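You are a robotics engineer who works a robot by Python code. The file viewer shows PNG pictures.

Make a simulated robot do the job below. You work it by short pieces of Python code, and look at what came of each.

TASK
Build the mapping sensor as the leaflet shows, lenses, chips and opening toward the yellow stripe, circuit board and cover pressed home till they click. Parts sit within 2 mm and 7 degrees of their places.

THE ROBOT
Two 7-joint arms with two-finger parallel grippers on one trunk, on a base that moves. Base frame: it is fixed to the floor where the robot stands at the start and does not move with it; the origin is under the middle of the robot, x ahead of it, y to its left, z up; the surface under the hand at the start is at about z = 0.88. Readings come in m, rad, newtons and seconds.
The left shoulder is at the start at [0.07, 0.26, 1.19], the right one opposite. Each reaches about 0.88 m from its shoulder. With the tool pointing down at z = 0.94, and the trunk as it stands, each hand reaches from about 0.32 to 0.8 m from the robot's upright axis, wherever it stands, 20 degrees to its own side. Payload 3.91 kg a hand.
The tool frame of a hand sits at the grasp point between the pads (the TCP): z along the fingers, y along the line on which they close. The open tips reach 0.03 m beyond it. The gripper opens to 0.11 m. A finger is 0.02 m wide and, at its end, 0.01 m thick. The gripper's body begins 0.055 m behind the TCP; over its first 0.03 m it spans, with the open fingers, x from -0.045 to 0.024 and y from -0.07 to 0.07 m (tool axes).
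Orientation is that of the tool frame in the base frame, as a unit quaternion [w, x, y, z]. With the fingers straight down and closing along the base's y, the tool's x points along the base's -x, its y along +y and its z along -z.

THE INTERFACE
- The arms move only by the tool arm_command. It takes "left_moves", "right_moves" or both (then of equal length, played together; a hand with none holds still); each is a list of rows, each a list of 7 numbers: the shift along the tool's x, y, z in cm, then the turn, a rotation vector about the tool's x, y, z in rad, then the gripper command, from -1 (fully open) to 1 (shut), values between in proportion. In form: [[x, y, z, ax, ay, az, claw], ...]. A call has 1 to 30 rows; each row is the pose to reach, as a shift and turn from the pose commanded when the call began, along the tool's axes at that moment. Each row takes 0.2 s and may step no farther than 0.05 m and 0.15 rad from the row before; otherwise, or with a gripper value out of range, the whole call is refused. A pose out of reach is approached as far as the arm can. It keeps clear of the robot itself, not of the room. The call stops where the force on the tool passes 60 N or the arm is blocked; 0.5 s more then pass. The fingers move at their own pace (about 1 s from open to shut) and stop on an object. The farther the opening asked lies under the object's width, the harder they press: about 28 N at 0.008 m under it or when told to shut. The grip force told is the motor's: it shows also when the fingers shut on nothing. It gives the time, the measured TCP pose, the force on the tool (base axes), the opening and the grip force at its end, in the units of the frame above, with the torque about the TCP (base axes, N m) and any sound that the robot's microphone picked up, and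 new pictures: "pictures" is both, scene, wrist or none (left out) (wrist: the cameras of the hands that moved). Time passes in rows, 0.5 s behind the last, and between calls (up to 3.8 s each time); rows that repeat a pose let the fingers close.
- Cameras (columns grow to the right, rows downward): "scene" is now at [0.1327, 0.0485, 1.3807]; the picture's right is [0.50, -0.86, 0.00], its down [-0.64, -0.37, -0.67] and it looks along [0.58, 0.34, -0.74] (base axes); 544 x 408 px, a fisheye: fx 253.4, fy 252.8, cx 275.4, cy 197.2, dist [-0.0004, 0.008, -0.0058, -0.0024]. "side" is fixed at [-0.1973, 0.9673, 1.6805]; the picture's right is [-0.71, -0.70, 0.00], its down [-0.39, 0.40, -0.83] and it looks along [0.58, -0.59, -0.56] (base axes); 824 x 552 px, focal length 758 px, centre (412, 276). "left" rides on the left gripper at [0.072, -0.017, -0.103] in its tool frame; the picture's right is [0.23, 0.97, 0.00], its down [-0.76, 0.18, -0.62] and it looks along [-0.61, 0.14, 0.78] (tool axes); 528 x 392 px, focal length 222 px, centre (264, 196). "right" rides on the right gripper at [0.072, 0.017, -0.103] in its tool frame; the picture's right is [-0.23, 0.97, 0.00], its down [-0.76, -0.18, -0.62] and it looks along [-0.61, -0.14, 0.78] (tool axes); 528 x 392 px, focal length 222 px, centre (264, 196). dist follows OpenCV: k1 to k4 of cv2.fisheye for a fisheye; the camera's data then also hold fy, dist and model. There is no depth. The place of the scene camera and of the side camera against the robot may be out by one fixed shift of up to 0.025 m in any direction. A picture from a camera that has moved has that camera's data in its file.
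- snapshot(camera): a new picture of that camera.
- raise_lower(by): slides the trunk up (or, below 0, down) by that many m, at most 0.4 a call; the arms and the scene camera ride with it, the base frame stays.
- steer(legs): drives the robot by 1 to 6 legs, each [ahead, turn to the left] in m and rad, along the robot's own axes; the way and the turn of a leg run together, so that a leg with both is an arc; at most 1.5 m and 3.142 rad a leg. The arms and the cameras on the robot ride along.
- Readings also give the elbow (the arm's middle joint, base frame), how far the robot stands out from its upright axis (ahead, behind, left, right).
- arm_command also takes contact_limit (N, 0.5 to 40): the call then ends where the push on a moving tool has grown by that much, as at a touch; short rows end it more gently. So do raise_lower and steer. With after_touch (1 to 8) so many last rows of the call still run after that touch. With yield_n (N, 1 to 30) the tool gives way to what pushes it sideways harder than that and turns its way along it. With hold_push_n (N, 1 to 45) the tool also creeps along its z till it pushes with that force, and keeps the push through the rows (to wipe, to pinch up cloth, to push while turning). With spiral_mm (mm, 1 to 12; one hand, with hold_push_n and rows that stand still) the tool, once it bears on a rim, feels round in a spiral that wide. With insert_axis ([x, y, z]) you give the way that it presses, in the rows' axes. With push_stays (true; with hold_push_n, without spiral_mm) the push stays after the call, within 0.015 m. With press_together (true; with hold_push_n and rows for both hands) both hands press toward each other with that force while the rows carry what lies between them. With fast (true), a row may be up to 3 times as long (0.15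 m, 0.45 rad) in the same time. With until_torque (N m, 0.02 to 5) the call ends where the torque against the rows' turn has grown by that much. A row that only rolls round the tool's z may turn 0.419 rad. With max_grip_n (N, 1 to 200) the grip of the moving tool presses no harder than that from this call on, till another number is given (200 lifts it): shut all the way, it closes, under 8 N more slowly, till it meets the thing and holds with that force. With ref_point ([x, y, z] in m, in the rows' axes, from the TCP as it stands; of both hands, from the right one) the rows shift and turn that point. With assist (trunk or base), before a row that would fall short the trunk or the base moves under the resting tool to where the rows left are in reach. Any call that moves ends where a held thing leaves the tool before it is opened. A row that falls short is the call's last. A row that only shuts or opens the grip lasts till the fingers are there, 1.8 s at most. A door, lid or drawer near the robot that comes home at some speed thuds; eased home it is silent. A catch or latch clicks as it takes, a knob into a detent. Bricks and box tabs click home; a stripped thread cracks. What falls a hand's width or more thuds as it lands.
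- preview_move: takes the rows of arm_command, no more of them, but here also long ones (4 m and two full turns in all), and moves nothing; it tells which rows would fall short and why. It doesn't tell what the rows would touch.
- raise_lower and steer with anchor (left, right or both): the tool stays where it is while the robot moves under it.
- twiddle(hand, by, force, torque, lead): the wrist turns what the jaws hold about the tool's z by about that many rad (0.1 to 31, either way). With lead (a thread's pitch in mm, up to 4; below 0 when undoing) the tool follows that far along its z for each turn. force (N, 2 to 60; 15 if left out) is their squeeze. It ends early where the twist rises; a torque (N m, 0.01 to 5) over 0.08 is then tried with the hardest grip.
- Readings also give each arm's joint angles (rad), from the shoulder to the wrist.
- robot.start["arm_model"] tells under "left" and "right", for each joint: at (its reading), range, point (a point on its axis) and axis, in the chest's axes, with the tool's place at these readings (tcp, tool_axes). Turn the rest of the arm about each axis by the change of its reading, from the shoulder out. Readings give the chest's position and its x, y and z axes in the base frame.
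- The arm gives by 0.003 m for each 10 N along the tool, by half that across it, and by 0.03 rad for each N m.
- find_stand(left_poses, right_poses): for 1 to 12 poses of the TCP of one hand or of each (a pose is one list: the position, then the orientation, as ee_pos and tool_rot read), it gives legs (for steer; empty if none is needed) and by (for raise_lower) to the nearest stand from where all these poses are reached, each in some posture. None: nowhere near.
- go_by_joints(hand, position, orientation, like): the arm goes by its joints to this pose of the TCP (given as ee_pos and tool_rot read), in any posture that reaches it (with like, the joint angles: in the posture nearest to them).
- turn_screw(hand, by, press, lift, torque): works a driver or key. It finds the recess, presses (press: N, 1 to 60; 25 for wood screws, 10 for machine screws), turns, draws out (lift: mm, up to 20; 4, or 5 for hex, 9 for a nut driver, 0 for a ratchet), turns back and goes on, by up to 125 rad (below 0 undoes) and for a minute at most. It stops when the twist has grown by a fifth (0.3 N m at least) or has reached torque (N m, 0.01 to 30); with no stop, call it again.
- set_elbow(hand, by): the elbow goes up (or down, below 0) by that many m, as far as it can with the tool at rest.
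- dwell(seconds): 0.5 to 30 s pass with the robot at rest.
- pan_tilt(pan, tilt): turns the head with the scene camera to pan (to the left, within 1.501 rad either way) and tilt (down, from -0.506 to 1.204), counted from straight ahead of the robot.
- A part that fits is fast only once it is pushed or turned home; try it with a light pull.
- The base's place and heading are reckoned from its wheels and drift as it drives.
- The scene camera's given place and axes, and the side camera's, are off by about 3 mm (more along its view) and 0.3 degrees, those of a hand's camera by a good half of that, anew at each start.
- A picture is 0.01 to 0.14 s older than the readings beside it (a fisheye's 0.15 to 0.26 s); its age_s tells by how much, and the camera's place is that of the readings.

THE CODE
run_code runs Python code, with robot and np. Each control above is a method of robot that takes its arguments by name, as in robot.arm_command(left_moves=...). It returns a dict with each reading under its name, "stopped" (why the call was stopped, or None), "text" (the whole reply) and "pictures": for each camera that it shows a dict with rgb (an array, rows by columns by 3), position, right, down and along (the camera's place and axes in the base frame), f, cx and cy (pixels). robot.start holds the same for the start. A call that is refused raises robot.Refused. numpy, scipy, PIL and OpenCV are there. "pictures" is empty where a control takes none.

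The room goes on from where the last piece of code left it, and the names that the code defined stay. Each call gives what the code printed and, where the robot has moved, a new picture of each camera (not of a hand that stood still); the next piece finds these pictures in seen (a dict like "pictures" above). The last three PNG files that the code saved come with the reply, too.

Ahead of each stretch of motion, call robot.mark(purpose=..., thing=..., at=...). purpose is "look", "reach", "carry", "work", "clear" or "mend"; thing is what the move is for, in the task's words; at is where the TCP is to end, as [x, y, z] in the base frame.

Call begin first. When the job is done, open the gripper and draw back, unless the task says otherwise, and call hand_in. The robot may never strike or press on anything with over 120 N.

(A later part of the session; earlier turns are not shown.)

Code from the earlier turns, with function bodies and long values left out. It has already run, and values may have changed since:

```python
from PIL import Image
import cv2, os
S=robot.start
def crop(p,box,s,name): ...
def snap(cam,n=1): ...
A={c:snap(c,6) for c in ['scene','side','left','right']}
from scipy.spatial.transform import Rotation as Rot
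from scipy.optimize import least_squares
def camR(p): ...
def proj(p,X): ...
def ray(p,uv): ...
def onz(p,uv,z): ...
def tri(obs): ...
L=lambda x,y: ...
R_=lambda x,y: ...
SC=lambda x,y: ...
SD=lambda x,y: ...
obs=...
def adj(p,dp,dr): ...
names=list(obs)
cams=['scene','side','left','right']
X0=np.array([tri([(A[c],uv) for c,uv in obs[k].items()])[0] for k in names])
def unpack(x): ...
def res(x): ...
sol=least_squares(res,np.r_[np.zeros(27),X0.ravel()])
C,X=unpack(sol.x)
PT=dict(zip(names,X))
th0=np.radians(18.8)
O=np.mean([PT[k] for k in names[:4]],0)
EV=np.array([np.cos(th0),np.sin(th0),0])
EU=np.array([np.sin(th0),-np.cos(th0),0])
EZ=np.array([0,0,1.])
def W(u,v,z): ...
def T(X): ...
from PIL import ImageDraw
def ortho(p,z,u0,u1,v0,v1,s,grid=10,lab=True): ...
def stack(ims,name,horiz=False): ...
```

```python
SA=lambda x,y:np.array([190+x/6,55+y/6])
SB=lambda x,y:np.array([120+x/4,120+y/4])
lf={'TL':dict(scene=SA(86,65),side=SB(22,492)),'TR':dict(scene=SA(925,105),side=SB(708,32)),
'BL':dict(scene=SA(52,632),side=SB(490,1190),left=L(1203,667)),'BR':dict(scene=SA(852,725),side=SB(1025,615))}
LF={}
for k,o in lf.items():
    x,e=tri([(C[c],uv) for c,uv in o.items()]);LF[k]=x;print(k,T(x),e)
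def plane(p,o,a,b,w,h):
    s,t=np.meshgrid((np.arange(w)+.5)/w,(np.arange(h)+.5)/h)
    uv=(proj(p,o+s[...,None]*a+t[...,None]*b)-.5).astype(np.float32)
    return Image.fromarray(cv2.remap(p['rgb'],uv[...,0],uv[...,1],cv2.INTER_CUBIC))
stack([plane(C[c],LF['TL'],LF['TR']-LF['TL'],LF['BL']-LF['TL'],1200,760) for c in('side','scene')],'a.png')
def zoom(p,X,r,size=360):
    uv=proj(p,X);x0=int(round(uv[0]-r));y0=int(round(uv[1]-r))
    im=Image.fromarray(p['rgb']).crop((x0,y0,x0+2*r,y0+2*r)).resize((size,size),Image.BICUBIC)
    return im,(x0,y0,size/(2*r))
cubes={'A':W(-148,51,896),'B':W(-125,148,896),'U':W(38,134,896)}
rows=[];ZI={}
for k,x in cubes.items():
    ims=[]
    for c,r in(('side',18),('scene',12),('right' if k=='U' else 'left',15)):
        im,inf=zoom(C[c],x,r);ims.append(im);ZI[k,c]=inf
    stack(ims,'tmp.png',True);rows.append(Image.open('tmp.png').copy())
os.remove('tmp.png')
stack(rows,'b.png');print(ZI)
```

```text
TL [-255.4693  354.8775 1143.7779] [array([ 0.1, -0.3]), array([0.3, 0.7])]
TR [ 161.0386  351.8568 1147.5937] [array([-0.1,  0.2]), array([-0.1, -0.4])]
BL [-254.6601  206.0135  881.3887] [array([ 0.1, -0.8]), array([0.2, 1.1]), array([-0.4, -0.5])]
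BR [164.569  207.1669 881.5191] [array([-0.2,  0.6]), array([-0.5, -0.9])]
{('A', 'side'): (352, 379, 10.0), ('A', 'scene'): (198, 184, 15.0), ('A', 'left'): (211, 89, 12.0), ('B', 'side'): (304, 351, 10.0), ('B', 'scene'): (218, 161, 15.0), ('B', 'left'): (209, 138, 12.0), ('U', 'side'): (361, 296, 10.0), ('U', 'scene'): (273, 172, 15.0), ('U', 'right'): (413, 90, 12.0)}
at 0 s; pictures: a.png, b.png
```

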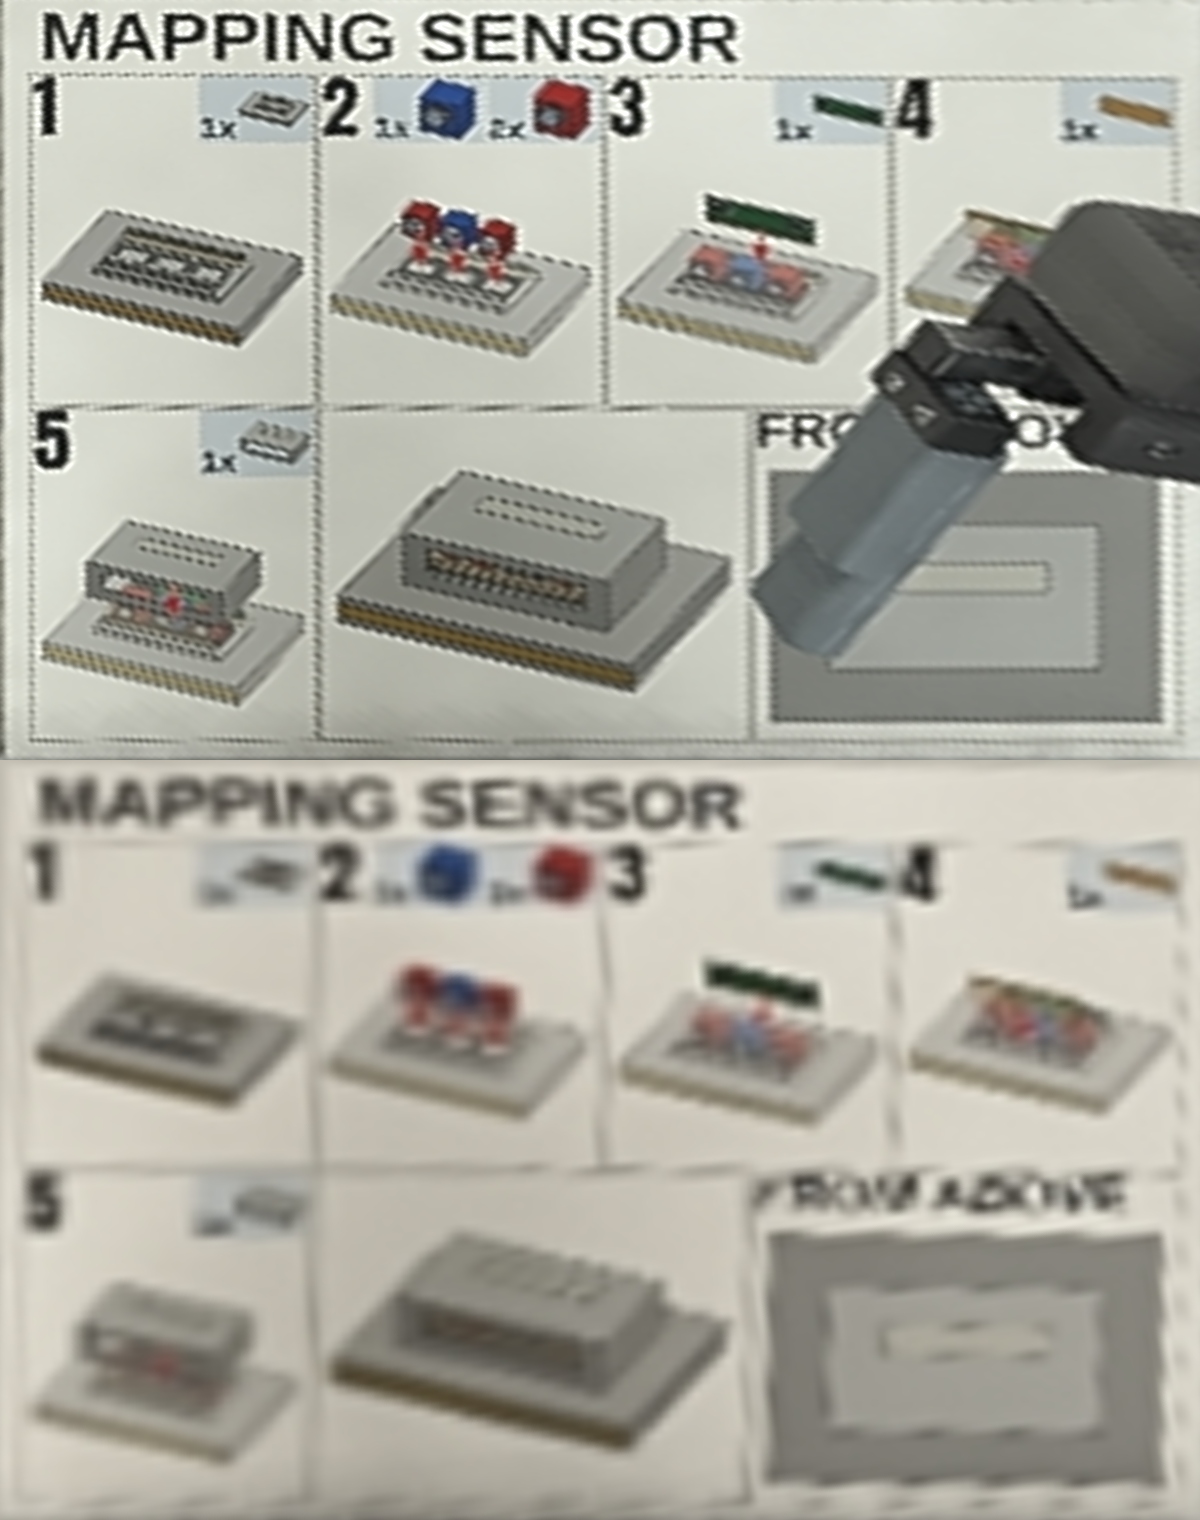

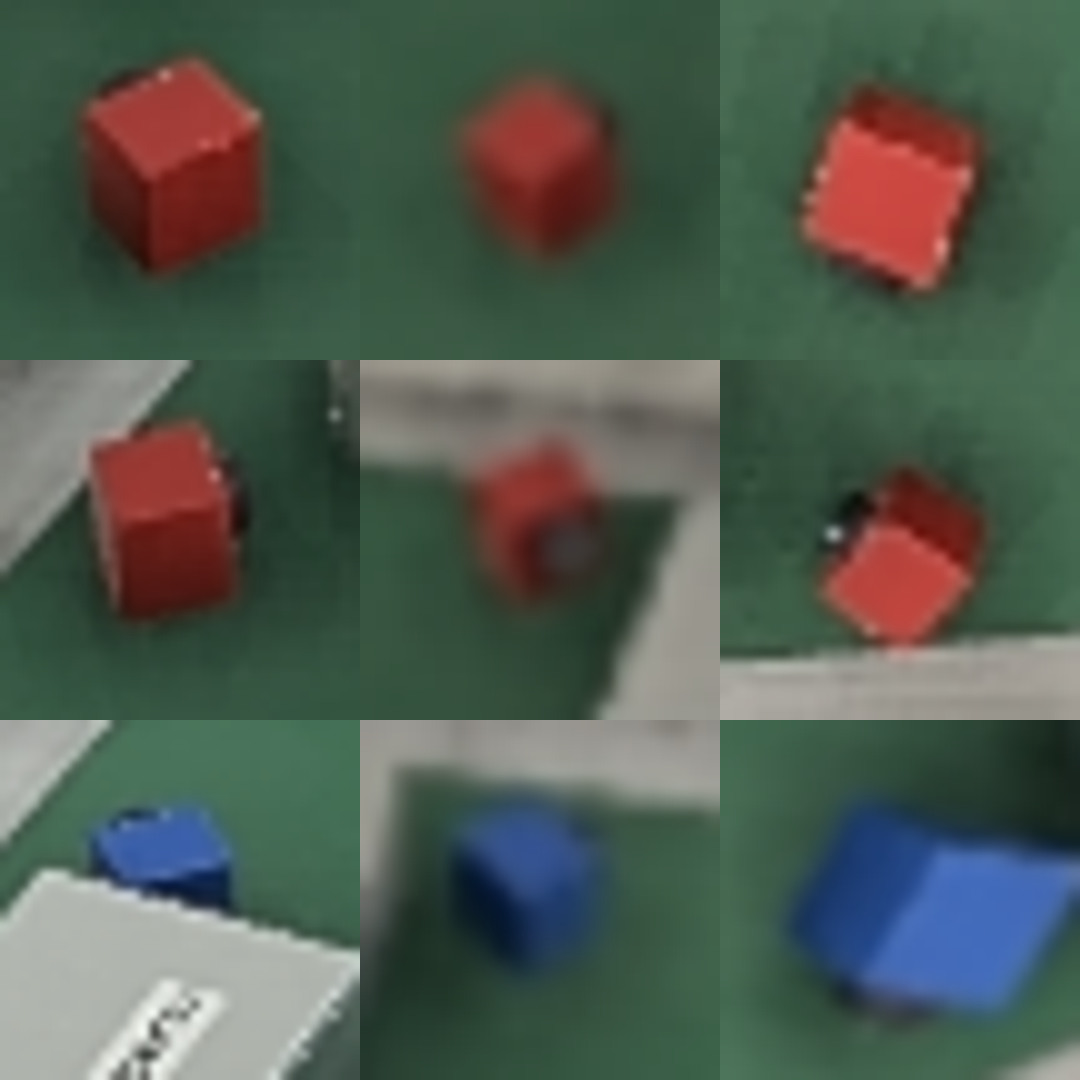

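```python
def corners(u,v,a,d,w,z0,z1):
    f=np.array([np.cos(a),np.sin(a)]);l=np.array([-f[1],f[0]]);out=[]
    for z in(z1,z0):
        for sf,sl in((1,1),(1,-1),(-1,-1),(-1,1)):
            q=np.array([u,v])+f*sf*d/2+l*sl*w/2;out.append(W(q[0],q[1],z))
    return np.array(out)
def zi(k,c,x,y):
    x0,y0,s=ZI[k,c];return np.array([x0+(x%360)/s,y0+(y%360)/s])
cob={'A':{'side':[(82,118),(192,58),(262,122),(153,180),(158,275),(262,222)],'left':[(843,118),(975,172),(932,293),(802,235),(862,83),(985,132)]},
'B':{'side':[(90,445),(195,420),(225,497),(112,522),(122,622),(236,598)],'left':[(888,520),(975,578),(905,655),(820,596),(905,465),(988,522)]},
'U':{'side':[(92,830),(195,805),(228,860),(120,885)],'right':[(935,843),(1085,865),(1008,1012),(857,985),(790,930),(862,797)]}}
init={'A':(-148,52,60),'B':(-124,149,-45),'U':(38,134,45)}
CUBE={}
for k in cob:
    x=np.array([init[k][0],init[k][1],np.radians(init[k][2]),18,18,907])
    for it in range(3):
        cs=corners(x[0],x[1],x[2],x[3],x[4],885,x[5]);asg=[]
        for c,pts in cob[k].items():
            pr=proj(C[c],cs)
            for j,q in enumerate(pts):
                uv=zi(k,c,*q);rng=range(4) if j<4 else range(4,8)
                asg.append((c,min(rng,key=lambda i:np.linalg.norm(pr[i]-uv)),uv))
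        f=lambda x:np.concatenate([proj(C[c],corners(x[0],x[1],x[2],x[3],x[4],x[6],x[5])[i])-uv for c,i,uv in asg]+[[(x[6]-885)*.5]])
        s=least_squares(f,np.r_[x[:6],885]);x=s.x
    CUBE[k]=x;print(k,x[:2],np.degrees(x[2]),x[3:],np.abs(s.fun).max(),[a[1] for a in asg])
stack([ortho(C[c],905,90,210,0,100,6,10) for c in('side','left')],'a.png')
stack([ortho(C[c],905,90,210,0,100,6,10) for c in('scene','right')],'b.png')
```

```text
A [-147.584    52.3562] 62.426024775199444 [ 17.9541  19.6488 907.5782 887.1698] 1.0849083893099873 [0, 1, 2, 3, 7, 6, 2, 3, 0, 1, 6, 7]
B [-124.2406  151.865 ] -46.43875621379329 [ 17.5101  19.201  908.0367 886.6975] 0.8487388491033698 [3, 0, 1, 2, 6, 5, 1, 2, 3, 0, 5, 6]
U [ 36.7485 135.2542] 39.92875842763977 [ 15.5456  23.9509 905.5827 889.3482] 9.050597526907666 [0, 1, 2, 3, 2, 1, 0, 1, 5, 6]
at 0 s; pictures: a.png, b.png
```

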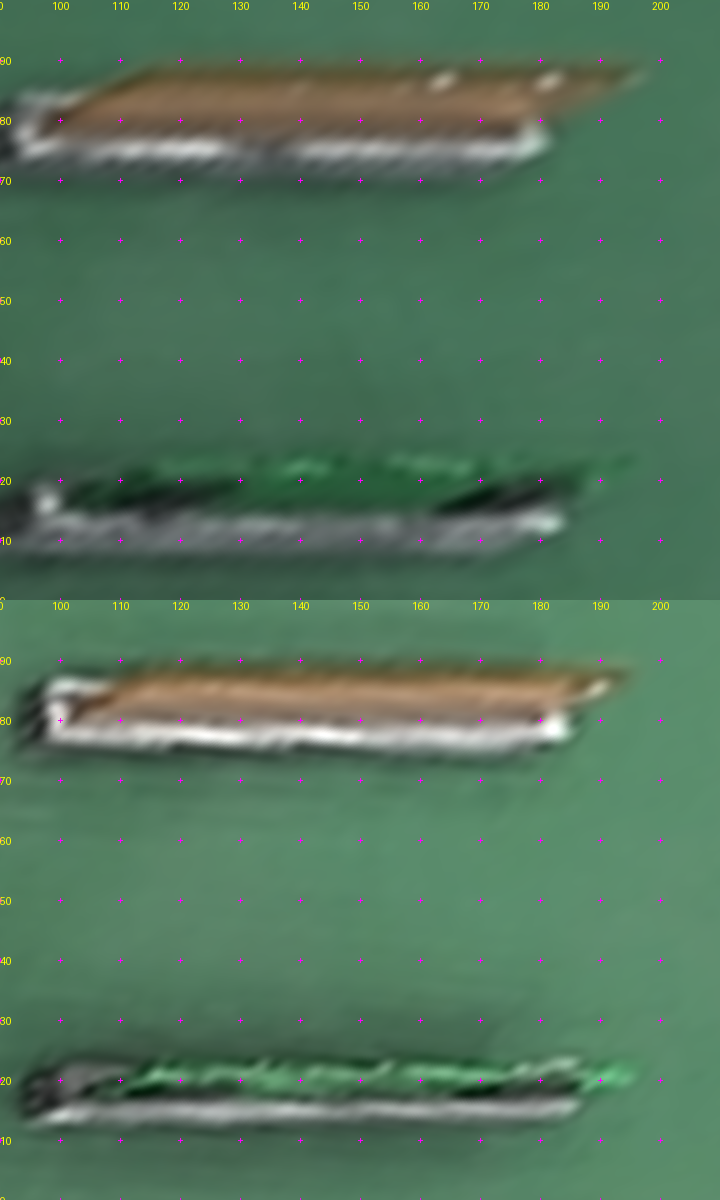

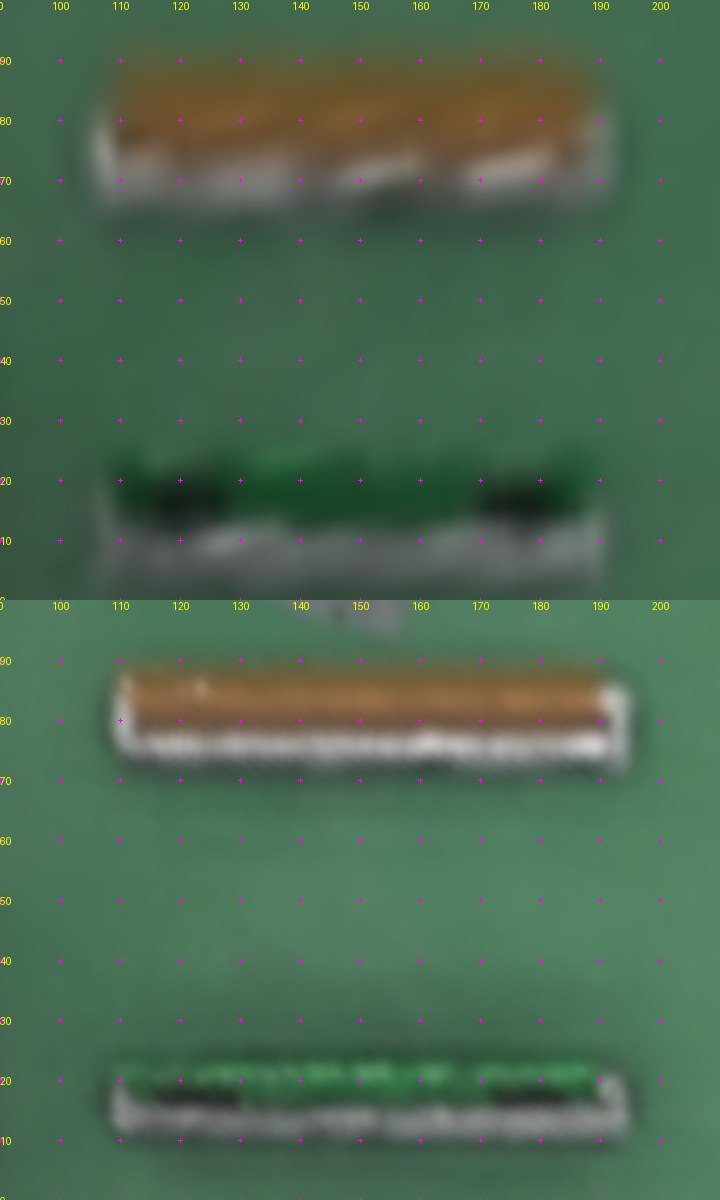

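```python
def zi(k,c,x,y):
    x0,y0,s=ZI[k,c];return np.array([x0+(x-{'side':0,'scene':360}.get(c,720))/s,y0+(y%360)/s])
k='U';x=np.array([38,134,np.radians(45),18,19.5,907.7])
for it in range(3):
    cs=corners(x[0],x[1],x[2],x[3],x[4],885,x[5]);asg=[]
    for c,pts in cob[k].items():
        pr=proj(C[c],cs)
        for j,q in enumerate(pts):
            uv=zi(k,c,*q);rng=range(4) if j<4 else range(4,8)
            asg.append((c,min(rng,key=lambda i:np.linalg.norm(pr[i]-uv)),uv))
    f=lambda x:np.concatenate([proj(C[c],corners(x[0],x[1],x[2],x[3],x[4],x[6],x[5])[i])-uv for c,i,uv in asg]+[[(x[6]-885)*.5]])
    s=least_squares(f,np.r_[x[:6],885]);x=s.x
CUBE[k]=x;print(k,x[:2],np.degrees(x[2]),x[3:],np.abs(s.fun).max())
def q2R(q): return Rot.from_quat([q[1],q[2],q[3],q[0]]).as_matrix()
R0=np.diag([-1.,1,-1])
def Ryaw(deg): return Rot.from_euler('z',deg,degrees=True).as_matrix()@R0
def yawof(R): return np.degrees(np.arctan2(-R[1,0],-R[0,0]))
# overlay nominal finger tips
def tips(pos,R,w):
    return np.array([pos+R@np.array([sx*.01,sy*(w/2+t),.03]) for sy in(-1,1) for sx,t in((-1,0),(1,0),(1,.01),(-1,.01))])
def over(p,pts,box,s,col=(255,0,255)):
    im=Image.fromarray(p['rgb']).crop(box);im=im.resize((int(im.width*s),int(im.height*s)),Image.BICUBIC);d=ImageDraw.Draw(im)
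    for q in pts:
        uv=(proj(p,q)-box[:2])*s
        d.line([tuple(a) for a in uv]+[tuple(uv[0])],fill=col)
    return im
tp=tips(np.array(S['left_ee_pos']),q2R(S['left_tool_rot']),.11)
over(C['side'],[tp[:4],tp[4:]],(295,190,425,305),8).save('a.png')
over(C['left'],[tp[:4],tp[4:]],(100,100,420,260),4).save('b.png')
CMD={h:[np.array(S[h+'_ee_pos']),q2R(S[h+'_tool_rot']),-1.] for h in('left','right')}
def rowof(h,pos,R,g,base=None):
    p0,Rc=(base or CMD[h])[:2]
    return list(Rc.T@(pos-p0)*100)+list(Rot.from_matrix(Rc.T@R).as_rotvec())+[float(g)]
def claw(wmm): return 1-2*wmm/110
seq=[(W(-147.6,52.4,970),-8.8),(W(-147.6,52.4,925),-8.8),(W(-100,30,990),-80),(W(-28,-3,950),-161.2)]
print(robot.preview_move(left_moves=[rowof('left',p,Ryaw(y),0) for p,y in seq])['text'])
```

```text
U [ 35.3468 135.5811] 49.012049064716024 [ 17.3156  19.5817 908.084  886.8259] 1.111846583470026
every row is in reach
at 0 s; pictures: scene, side, a.png, b.png
```

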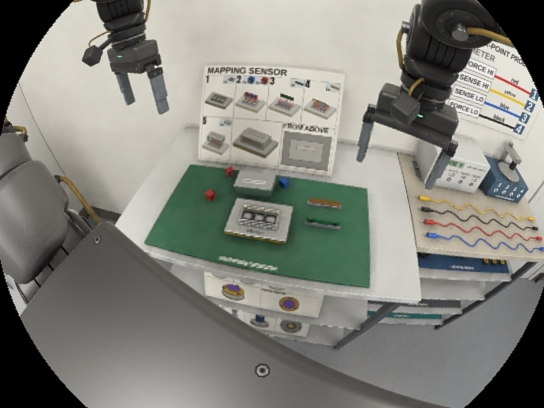

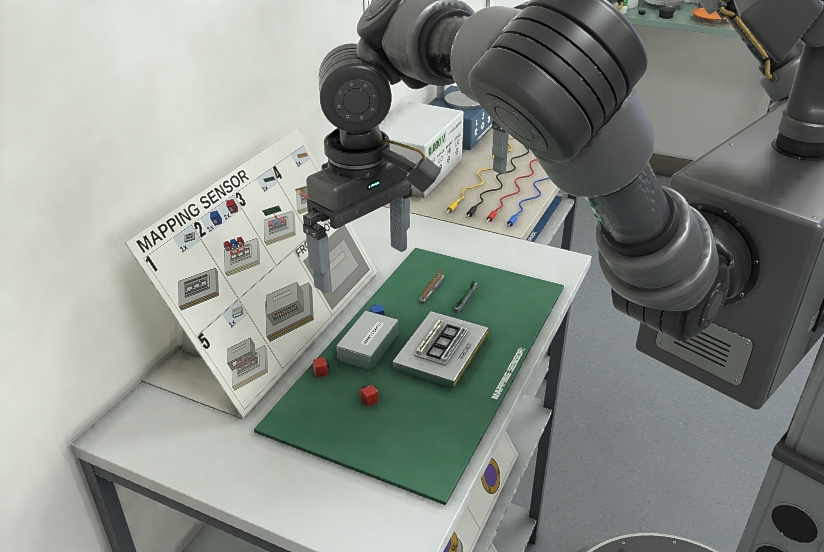

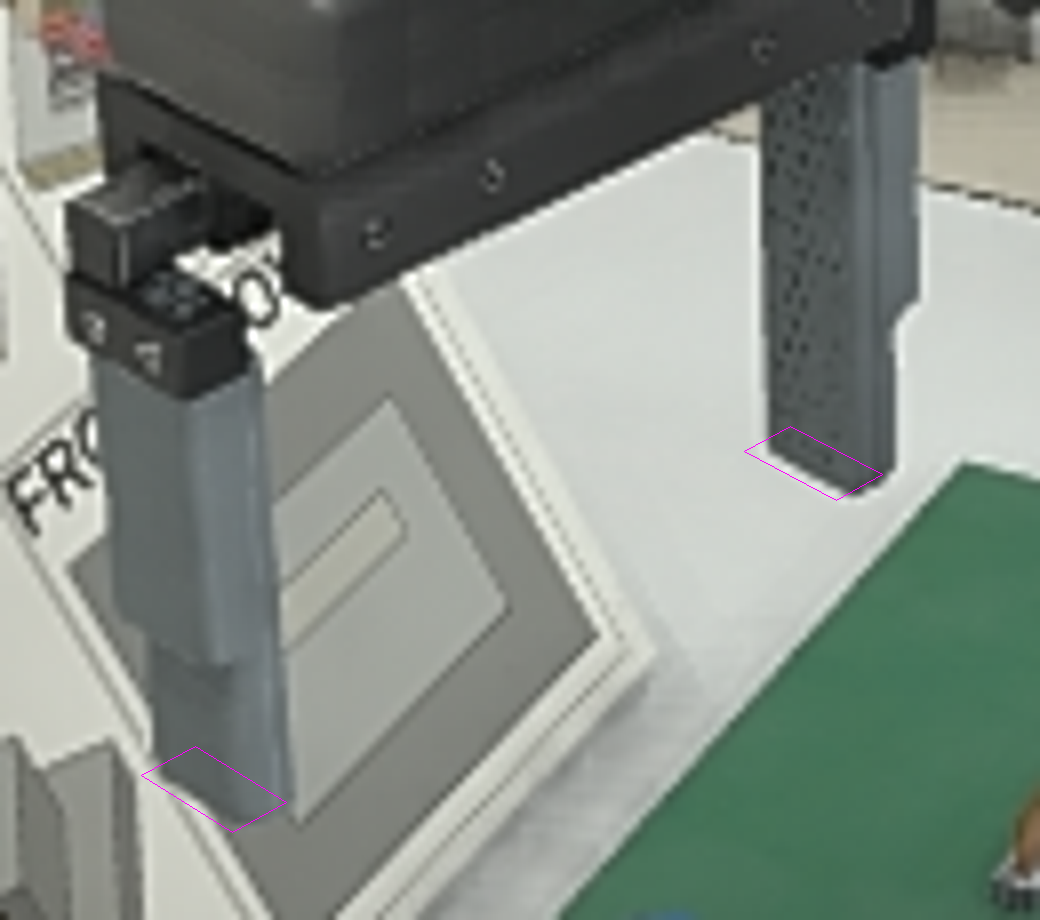

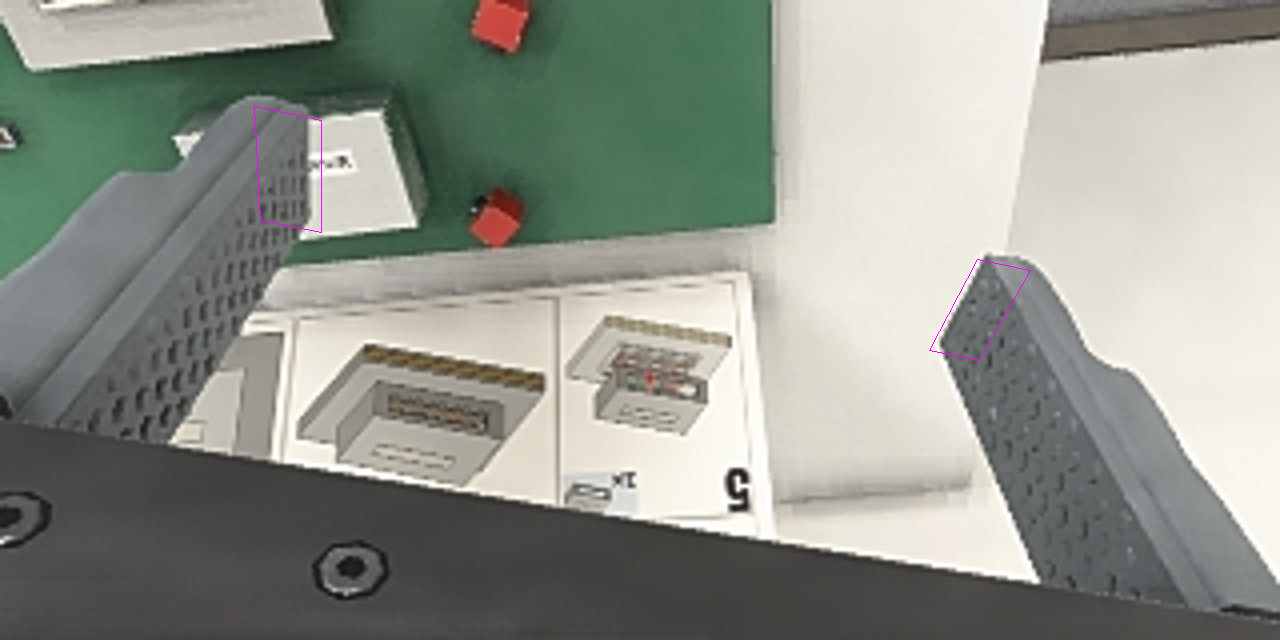

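```python
from scipy.interpolate import PchipInterpolator
KEY={h:np.r_[T(CMD[h][0]),0,110.] for h in CMD}   # u,v,z,yaw,opening (commanded)
LOG=[];VIEWS=[]
def path(k0,keys,vmax=40,wmax=8.0,nmin=3,n=None):
    K=np.array([k0]+[list(k) for k in keys],float)
    d=np.maximum(np.linalg.norm(np.diff(K[:,:3],axis=0),axis=1)/vmax,np.abs(np.diff(K[:,3]))/wmax)+.3
    s=np.r_[0,np.cumsum(d)];f=PchipInterpolator(s/s[-1],K) if len(K)>2 else (lambda t:K[0]+np.outer(t,K[1]-K[0]))
    def mk(n):
        t=np.arange(1,n+1)/n;a=min(.5,3.0/n)
        v=1/(1-a);e=np.where(t<a,v*t*t/(2*a),np.where(t>1-a,1-v*(1-t)**2/(2*a),v*(t-a/2)))
        return f(e)
    if n: return mk(n)
    for n in range(nmin,61):
        Q=mk(n);D=np.diff(np.vstack([K[0],Q]),axis=0)
        if np.linalg.norm(D[:,:3],axis=1).max()<=vmax and np.abs(D[:,3]).max()<=wmax: return Q
    raise Exception('too long')
def rows_of(h,Q): return [rowof(h,W(*q[:3]),Ryaw(q[3]),np.clip(claw(q[4]),-1,1)) for q in Q]
def meas(r,h):
    R=q2R(r[h+'_tool_rot']);y=yawof(R);y+=360*np.round((KEY[h][3]-y)/360)
    return np.r_[T(r[h+'_ee_pos']),y]
def report(r,hs):
    for h in hs:
        R=q2R(r[h+'_tool_rot']);F=np.array(r[h+'_contact_force']);M=np.array(r[h+'_torque'])
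        print(h,'t',r['t'],'cmd',np.round(KEY[h],1),'meas',np.round(meas(r,h),2),'tilt(u,v) deg',np.round(np.degrees([R[:,2]@EU,R[:,2]@EV]),2),
          'F',np.round([F@EU,F@EV,F[2]],1),'M',np.round([M@EU,M@EV,M[2]],2),'w',r[h+'_grip_width'],'gf',r[h+'_grip_force'],'j',r[h+'_joint angles'])
    if r['stopped']:print('STOPPED',r['stopped'])
    for l in r['text'].split('\n'):
        if not l.startswith(('left_','right_','t:','trunk travel','robot x','stands out','chest','head pan')) and l.strip():print('  >',l)
def run(Qs,**kw):
    global last
    a={h+'_moves':rows_of(h,Q) for h,Q in Qs.items()}
    r=robot.arm_command(**a,**kw);last=r;LOG.append(r)
    for h,Q in Qs.items():
        KEY[h]=np.array(Q[-1],float);CMD[h]=[W(*Q[-1][:3]),Ryaw(Q[-1][3]),claw(Q[-1][4])]
    report(r,Qs);return r
def go(h,keys,vmax=40,wmax=8,nmin=3,n=None,**kw):
    return run({h:path(KEY[h],keys,vmax,wmax,nmin,n)},**kw)
def look(h,n=4):
    p=snap(h,n);p['tcp']=np.array(last[h+'_ee_pos']);p['R']=q2R(last[h+'_tool_rot']);p['hand']=h;VIEWS.append(p);return p
u,v,a=CUBE['A'][:3];yA=np.degrees(a)-71.2
robot.mark(purpose='reach',thing='red lens block (left pocket)',at=list(W(u,v,925)))
r=go('left',[(u-3,v-8,1030,yA*.8,50),(u,v,962,yA,38)])
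p1=look('left')
Image.fromarray(p1['rgb']).resize((1320,980),Image.BICUBIC).save('a.png')
ortho(p1,907.7,-180,-115,20,85,12,5).save('b.png')
```

```text
left t 2.6 cmd [-147.6   52.4  962.    -8.8   38. ] meas [-147.6    52.06  961.5    -8.72] tilt(u,v) deg [-0.17  0.2 ] F [-0.3 -0.2  0.9] M [ 0.02 -0.02  0.  ] w 0.0375 gf 0.0 j [-0.698, 2.318, 0.328, 2.187, -0.853, 0.175, 2.487]
  > left joints allow a turn about the tool's z of: [5.411, -0.524]
at 3 s; pictures: scene, left, side, a.png, b.png
```

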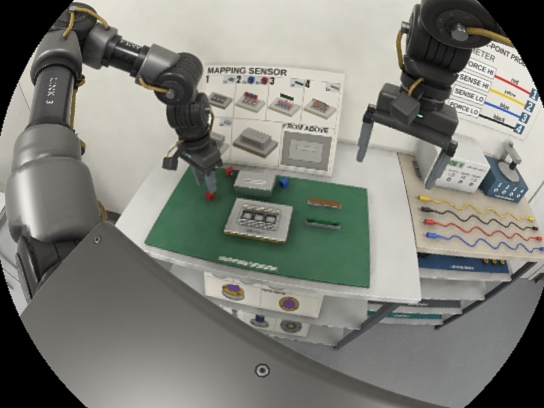

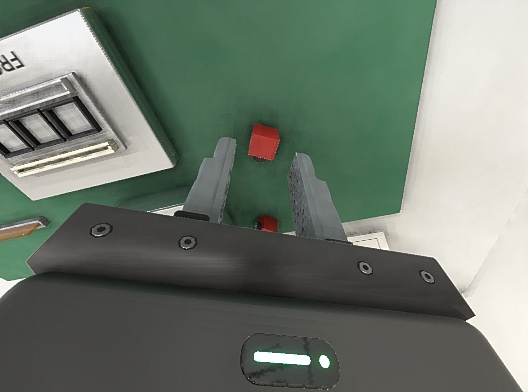

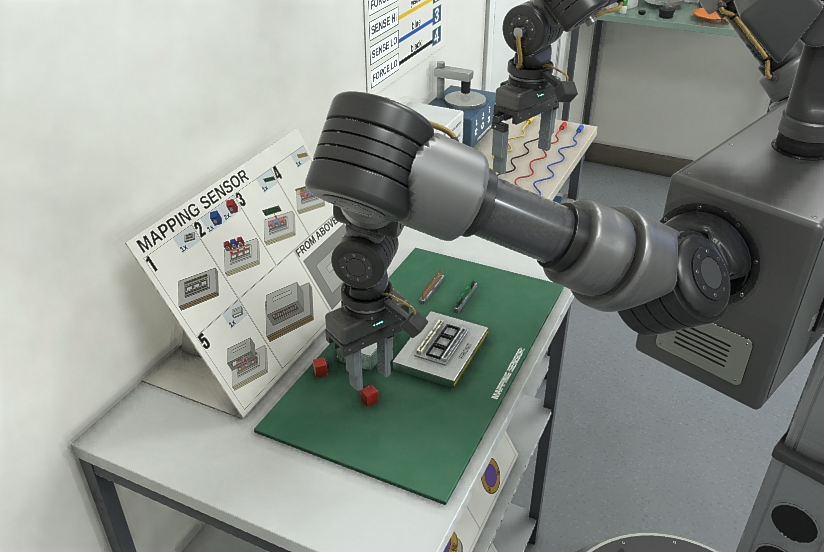

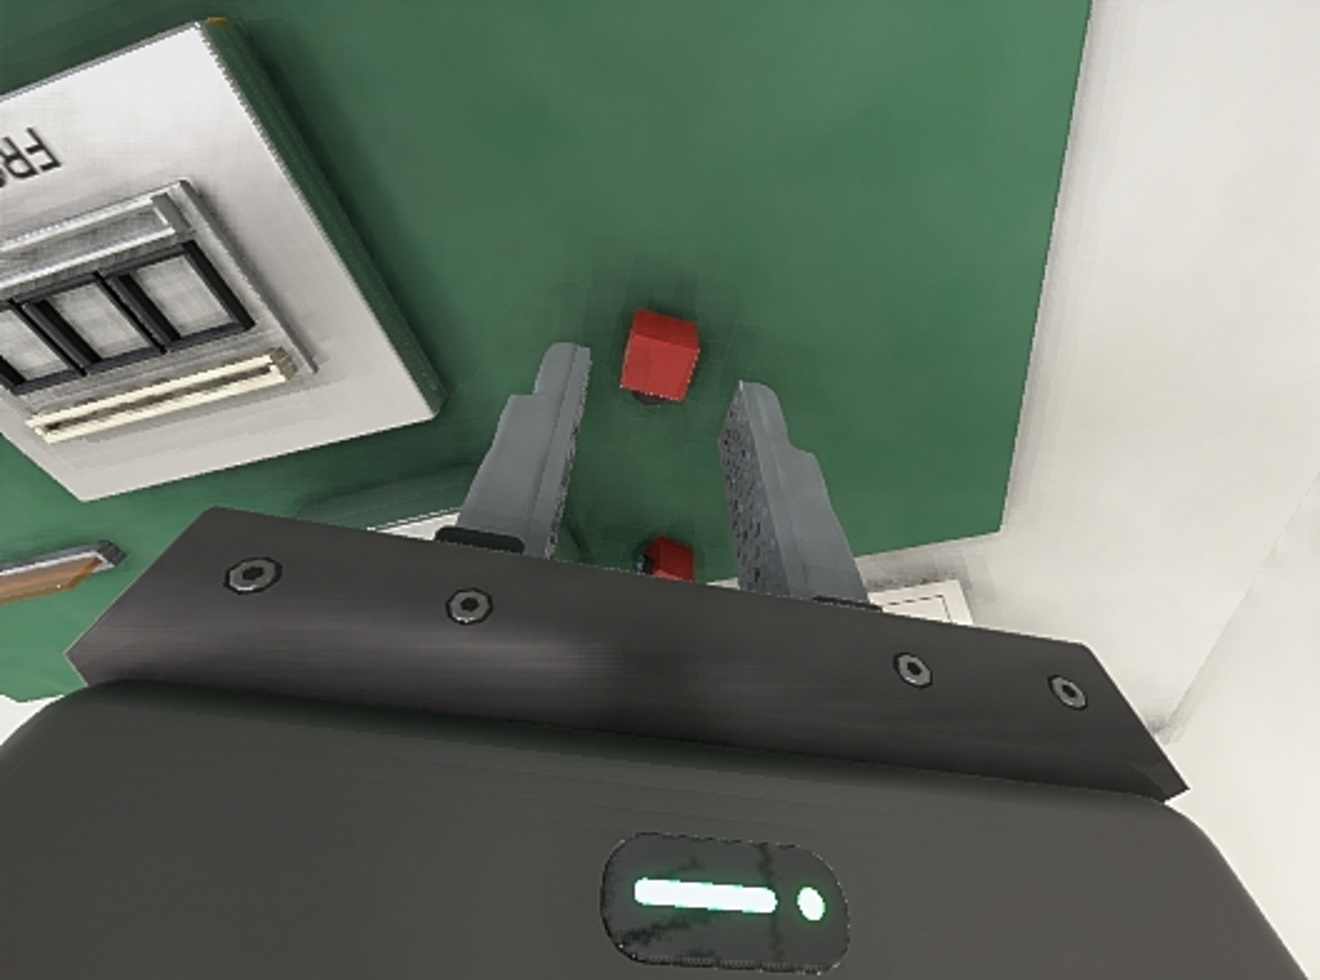

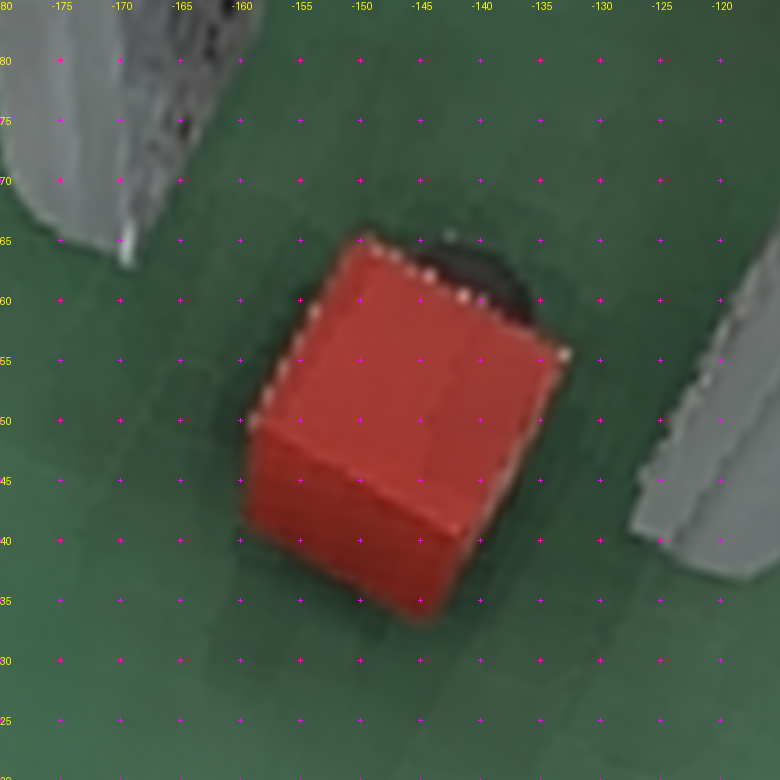

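```python
def gridcrop(p,box,s,name=None,step=10):
    im=Image.fromarray(p['rgb']).crop(box);im=im.resize((int(im.width*s),int(im.height*s)),Image.BICUBIC)
    if name: im.save(name)
    return im
gridcrop(p1,(0,0,190,210),6,'a.png')
gridcrop(p1,(200,110,330,200),10,'b.png')
ortho(p1,912,-60,60,-40,40,10,5).save('c.png')
```

```text
at 3 s; pictures: a.png, b.png, c.png
```

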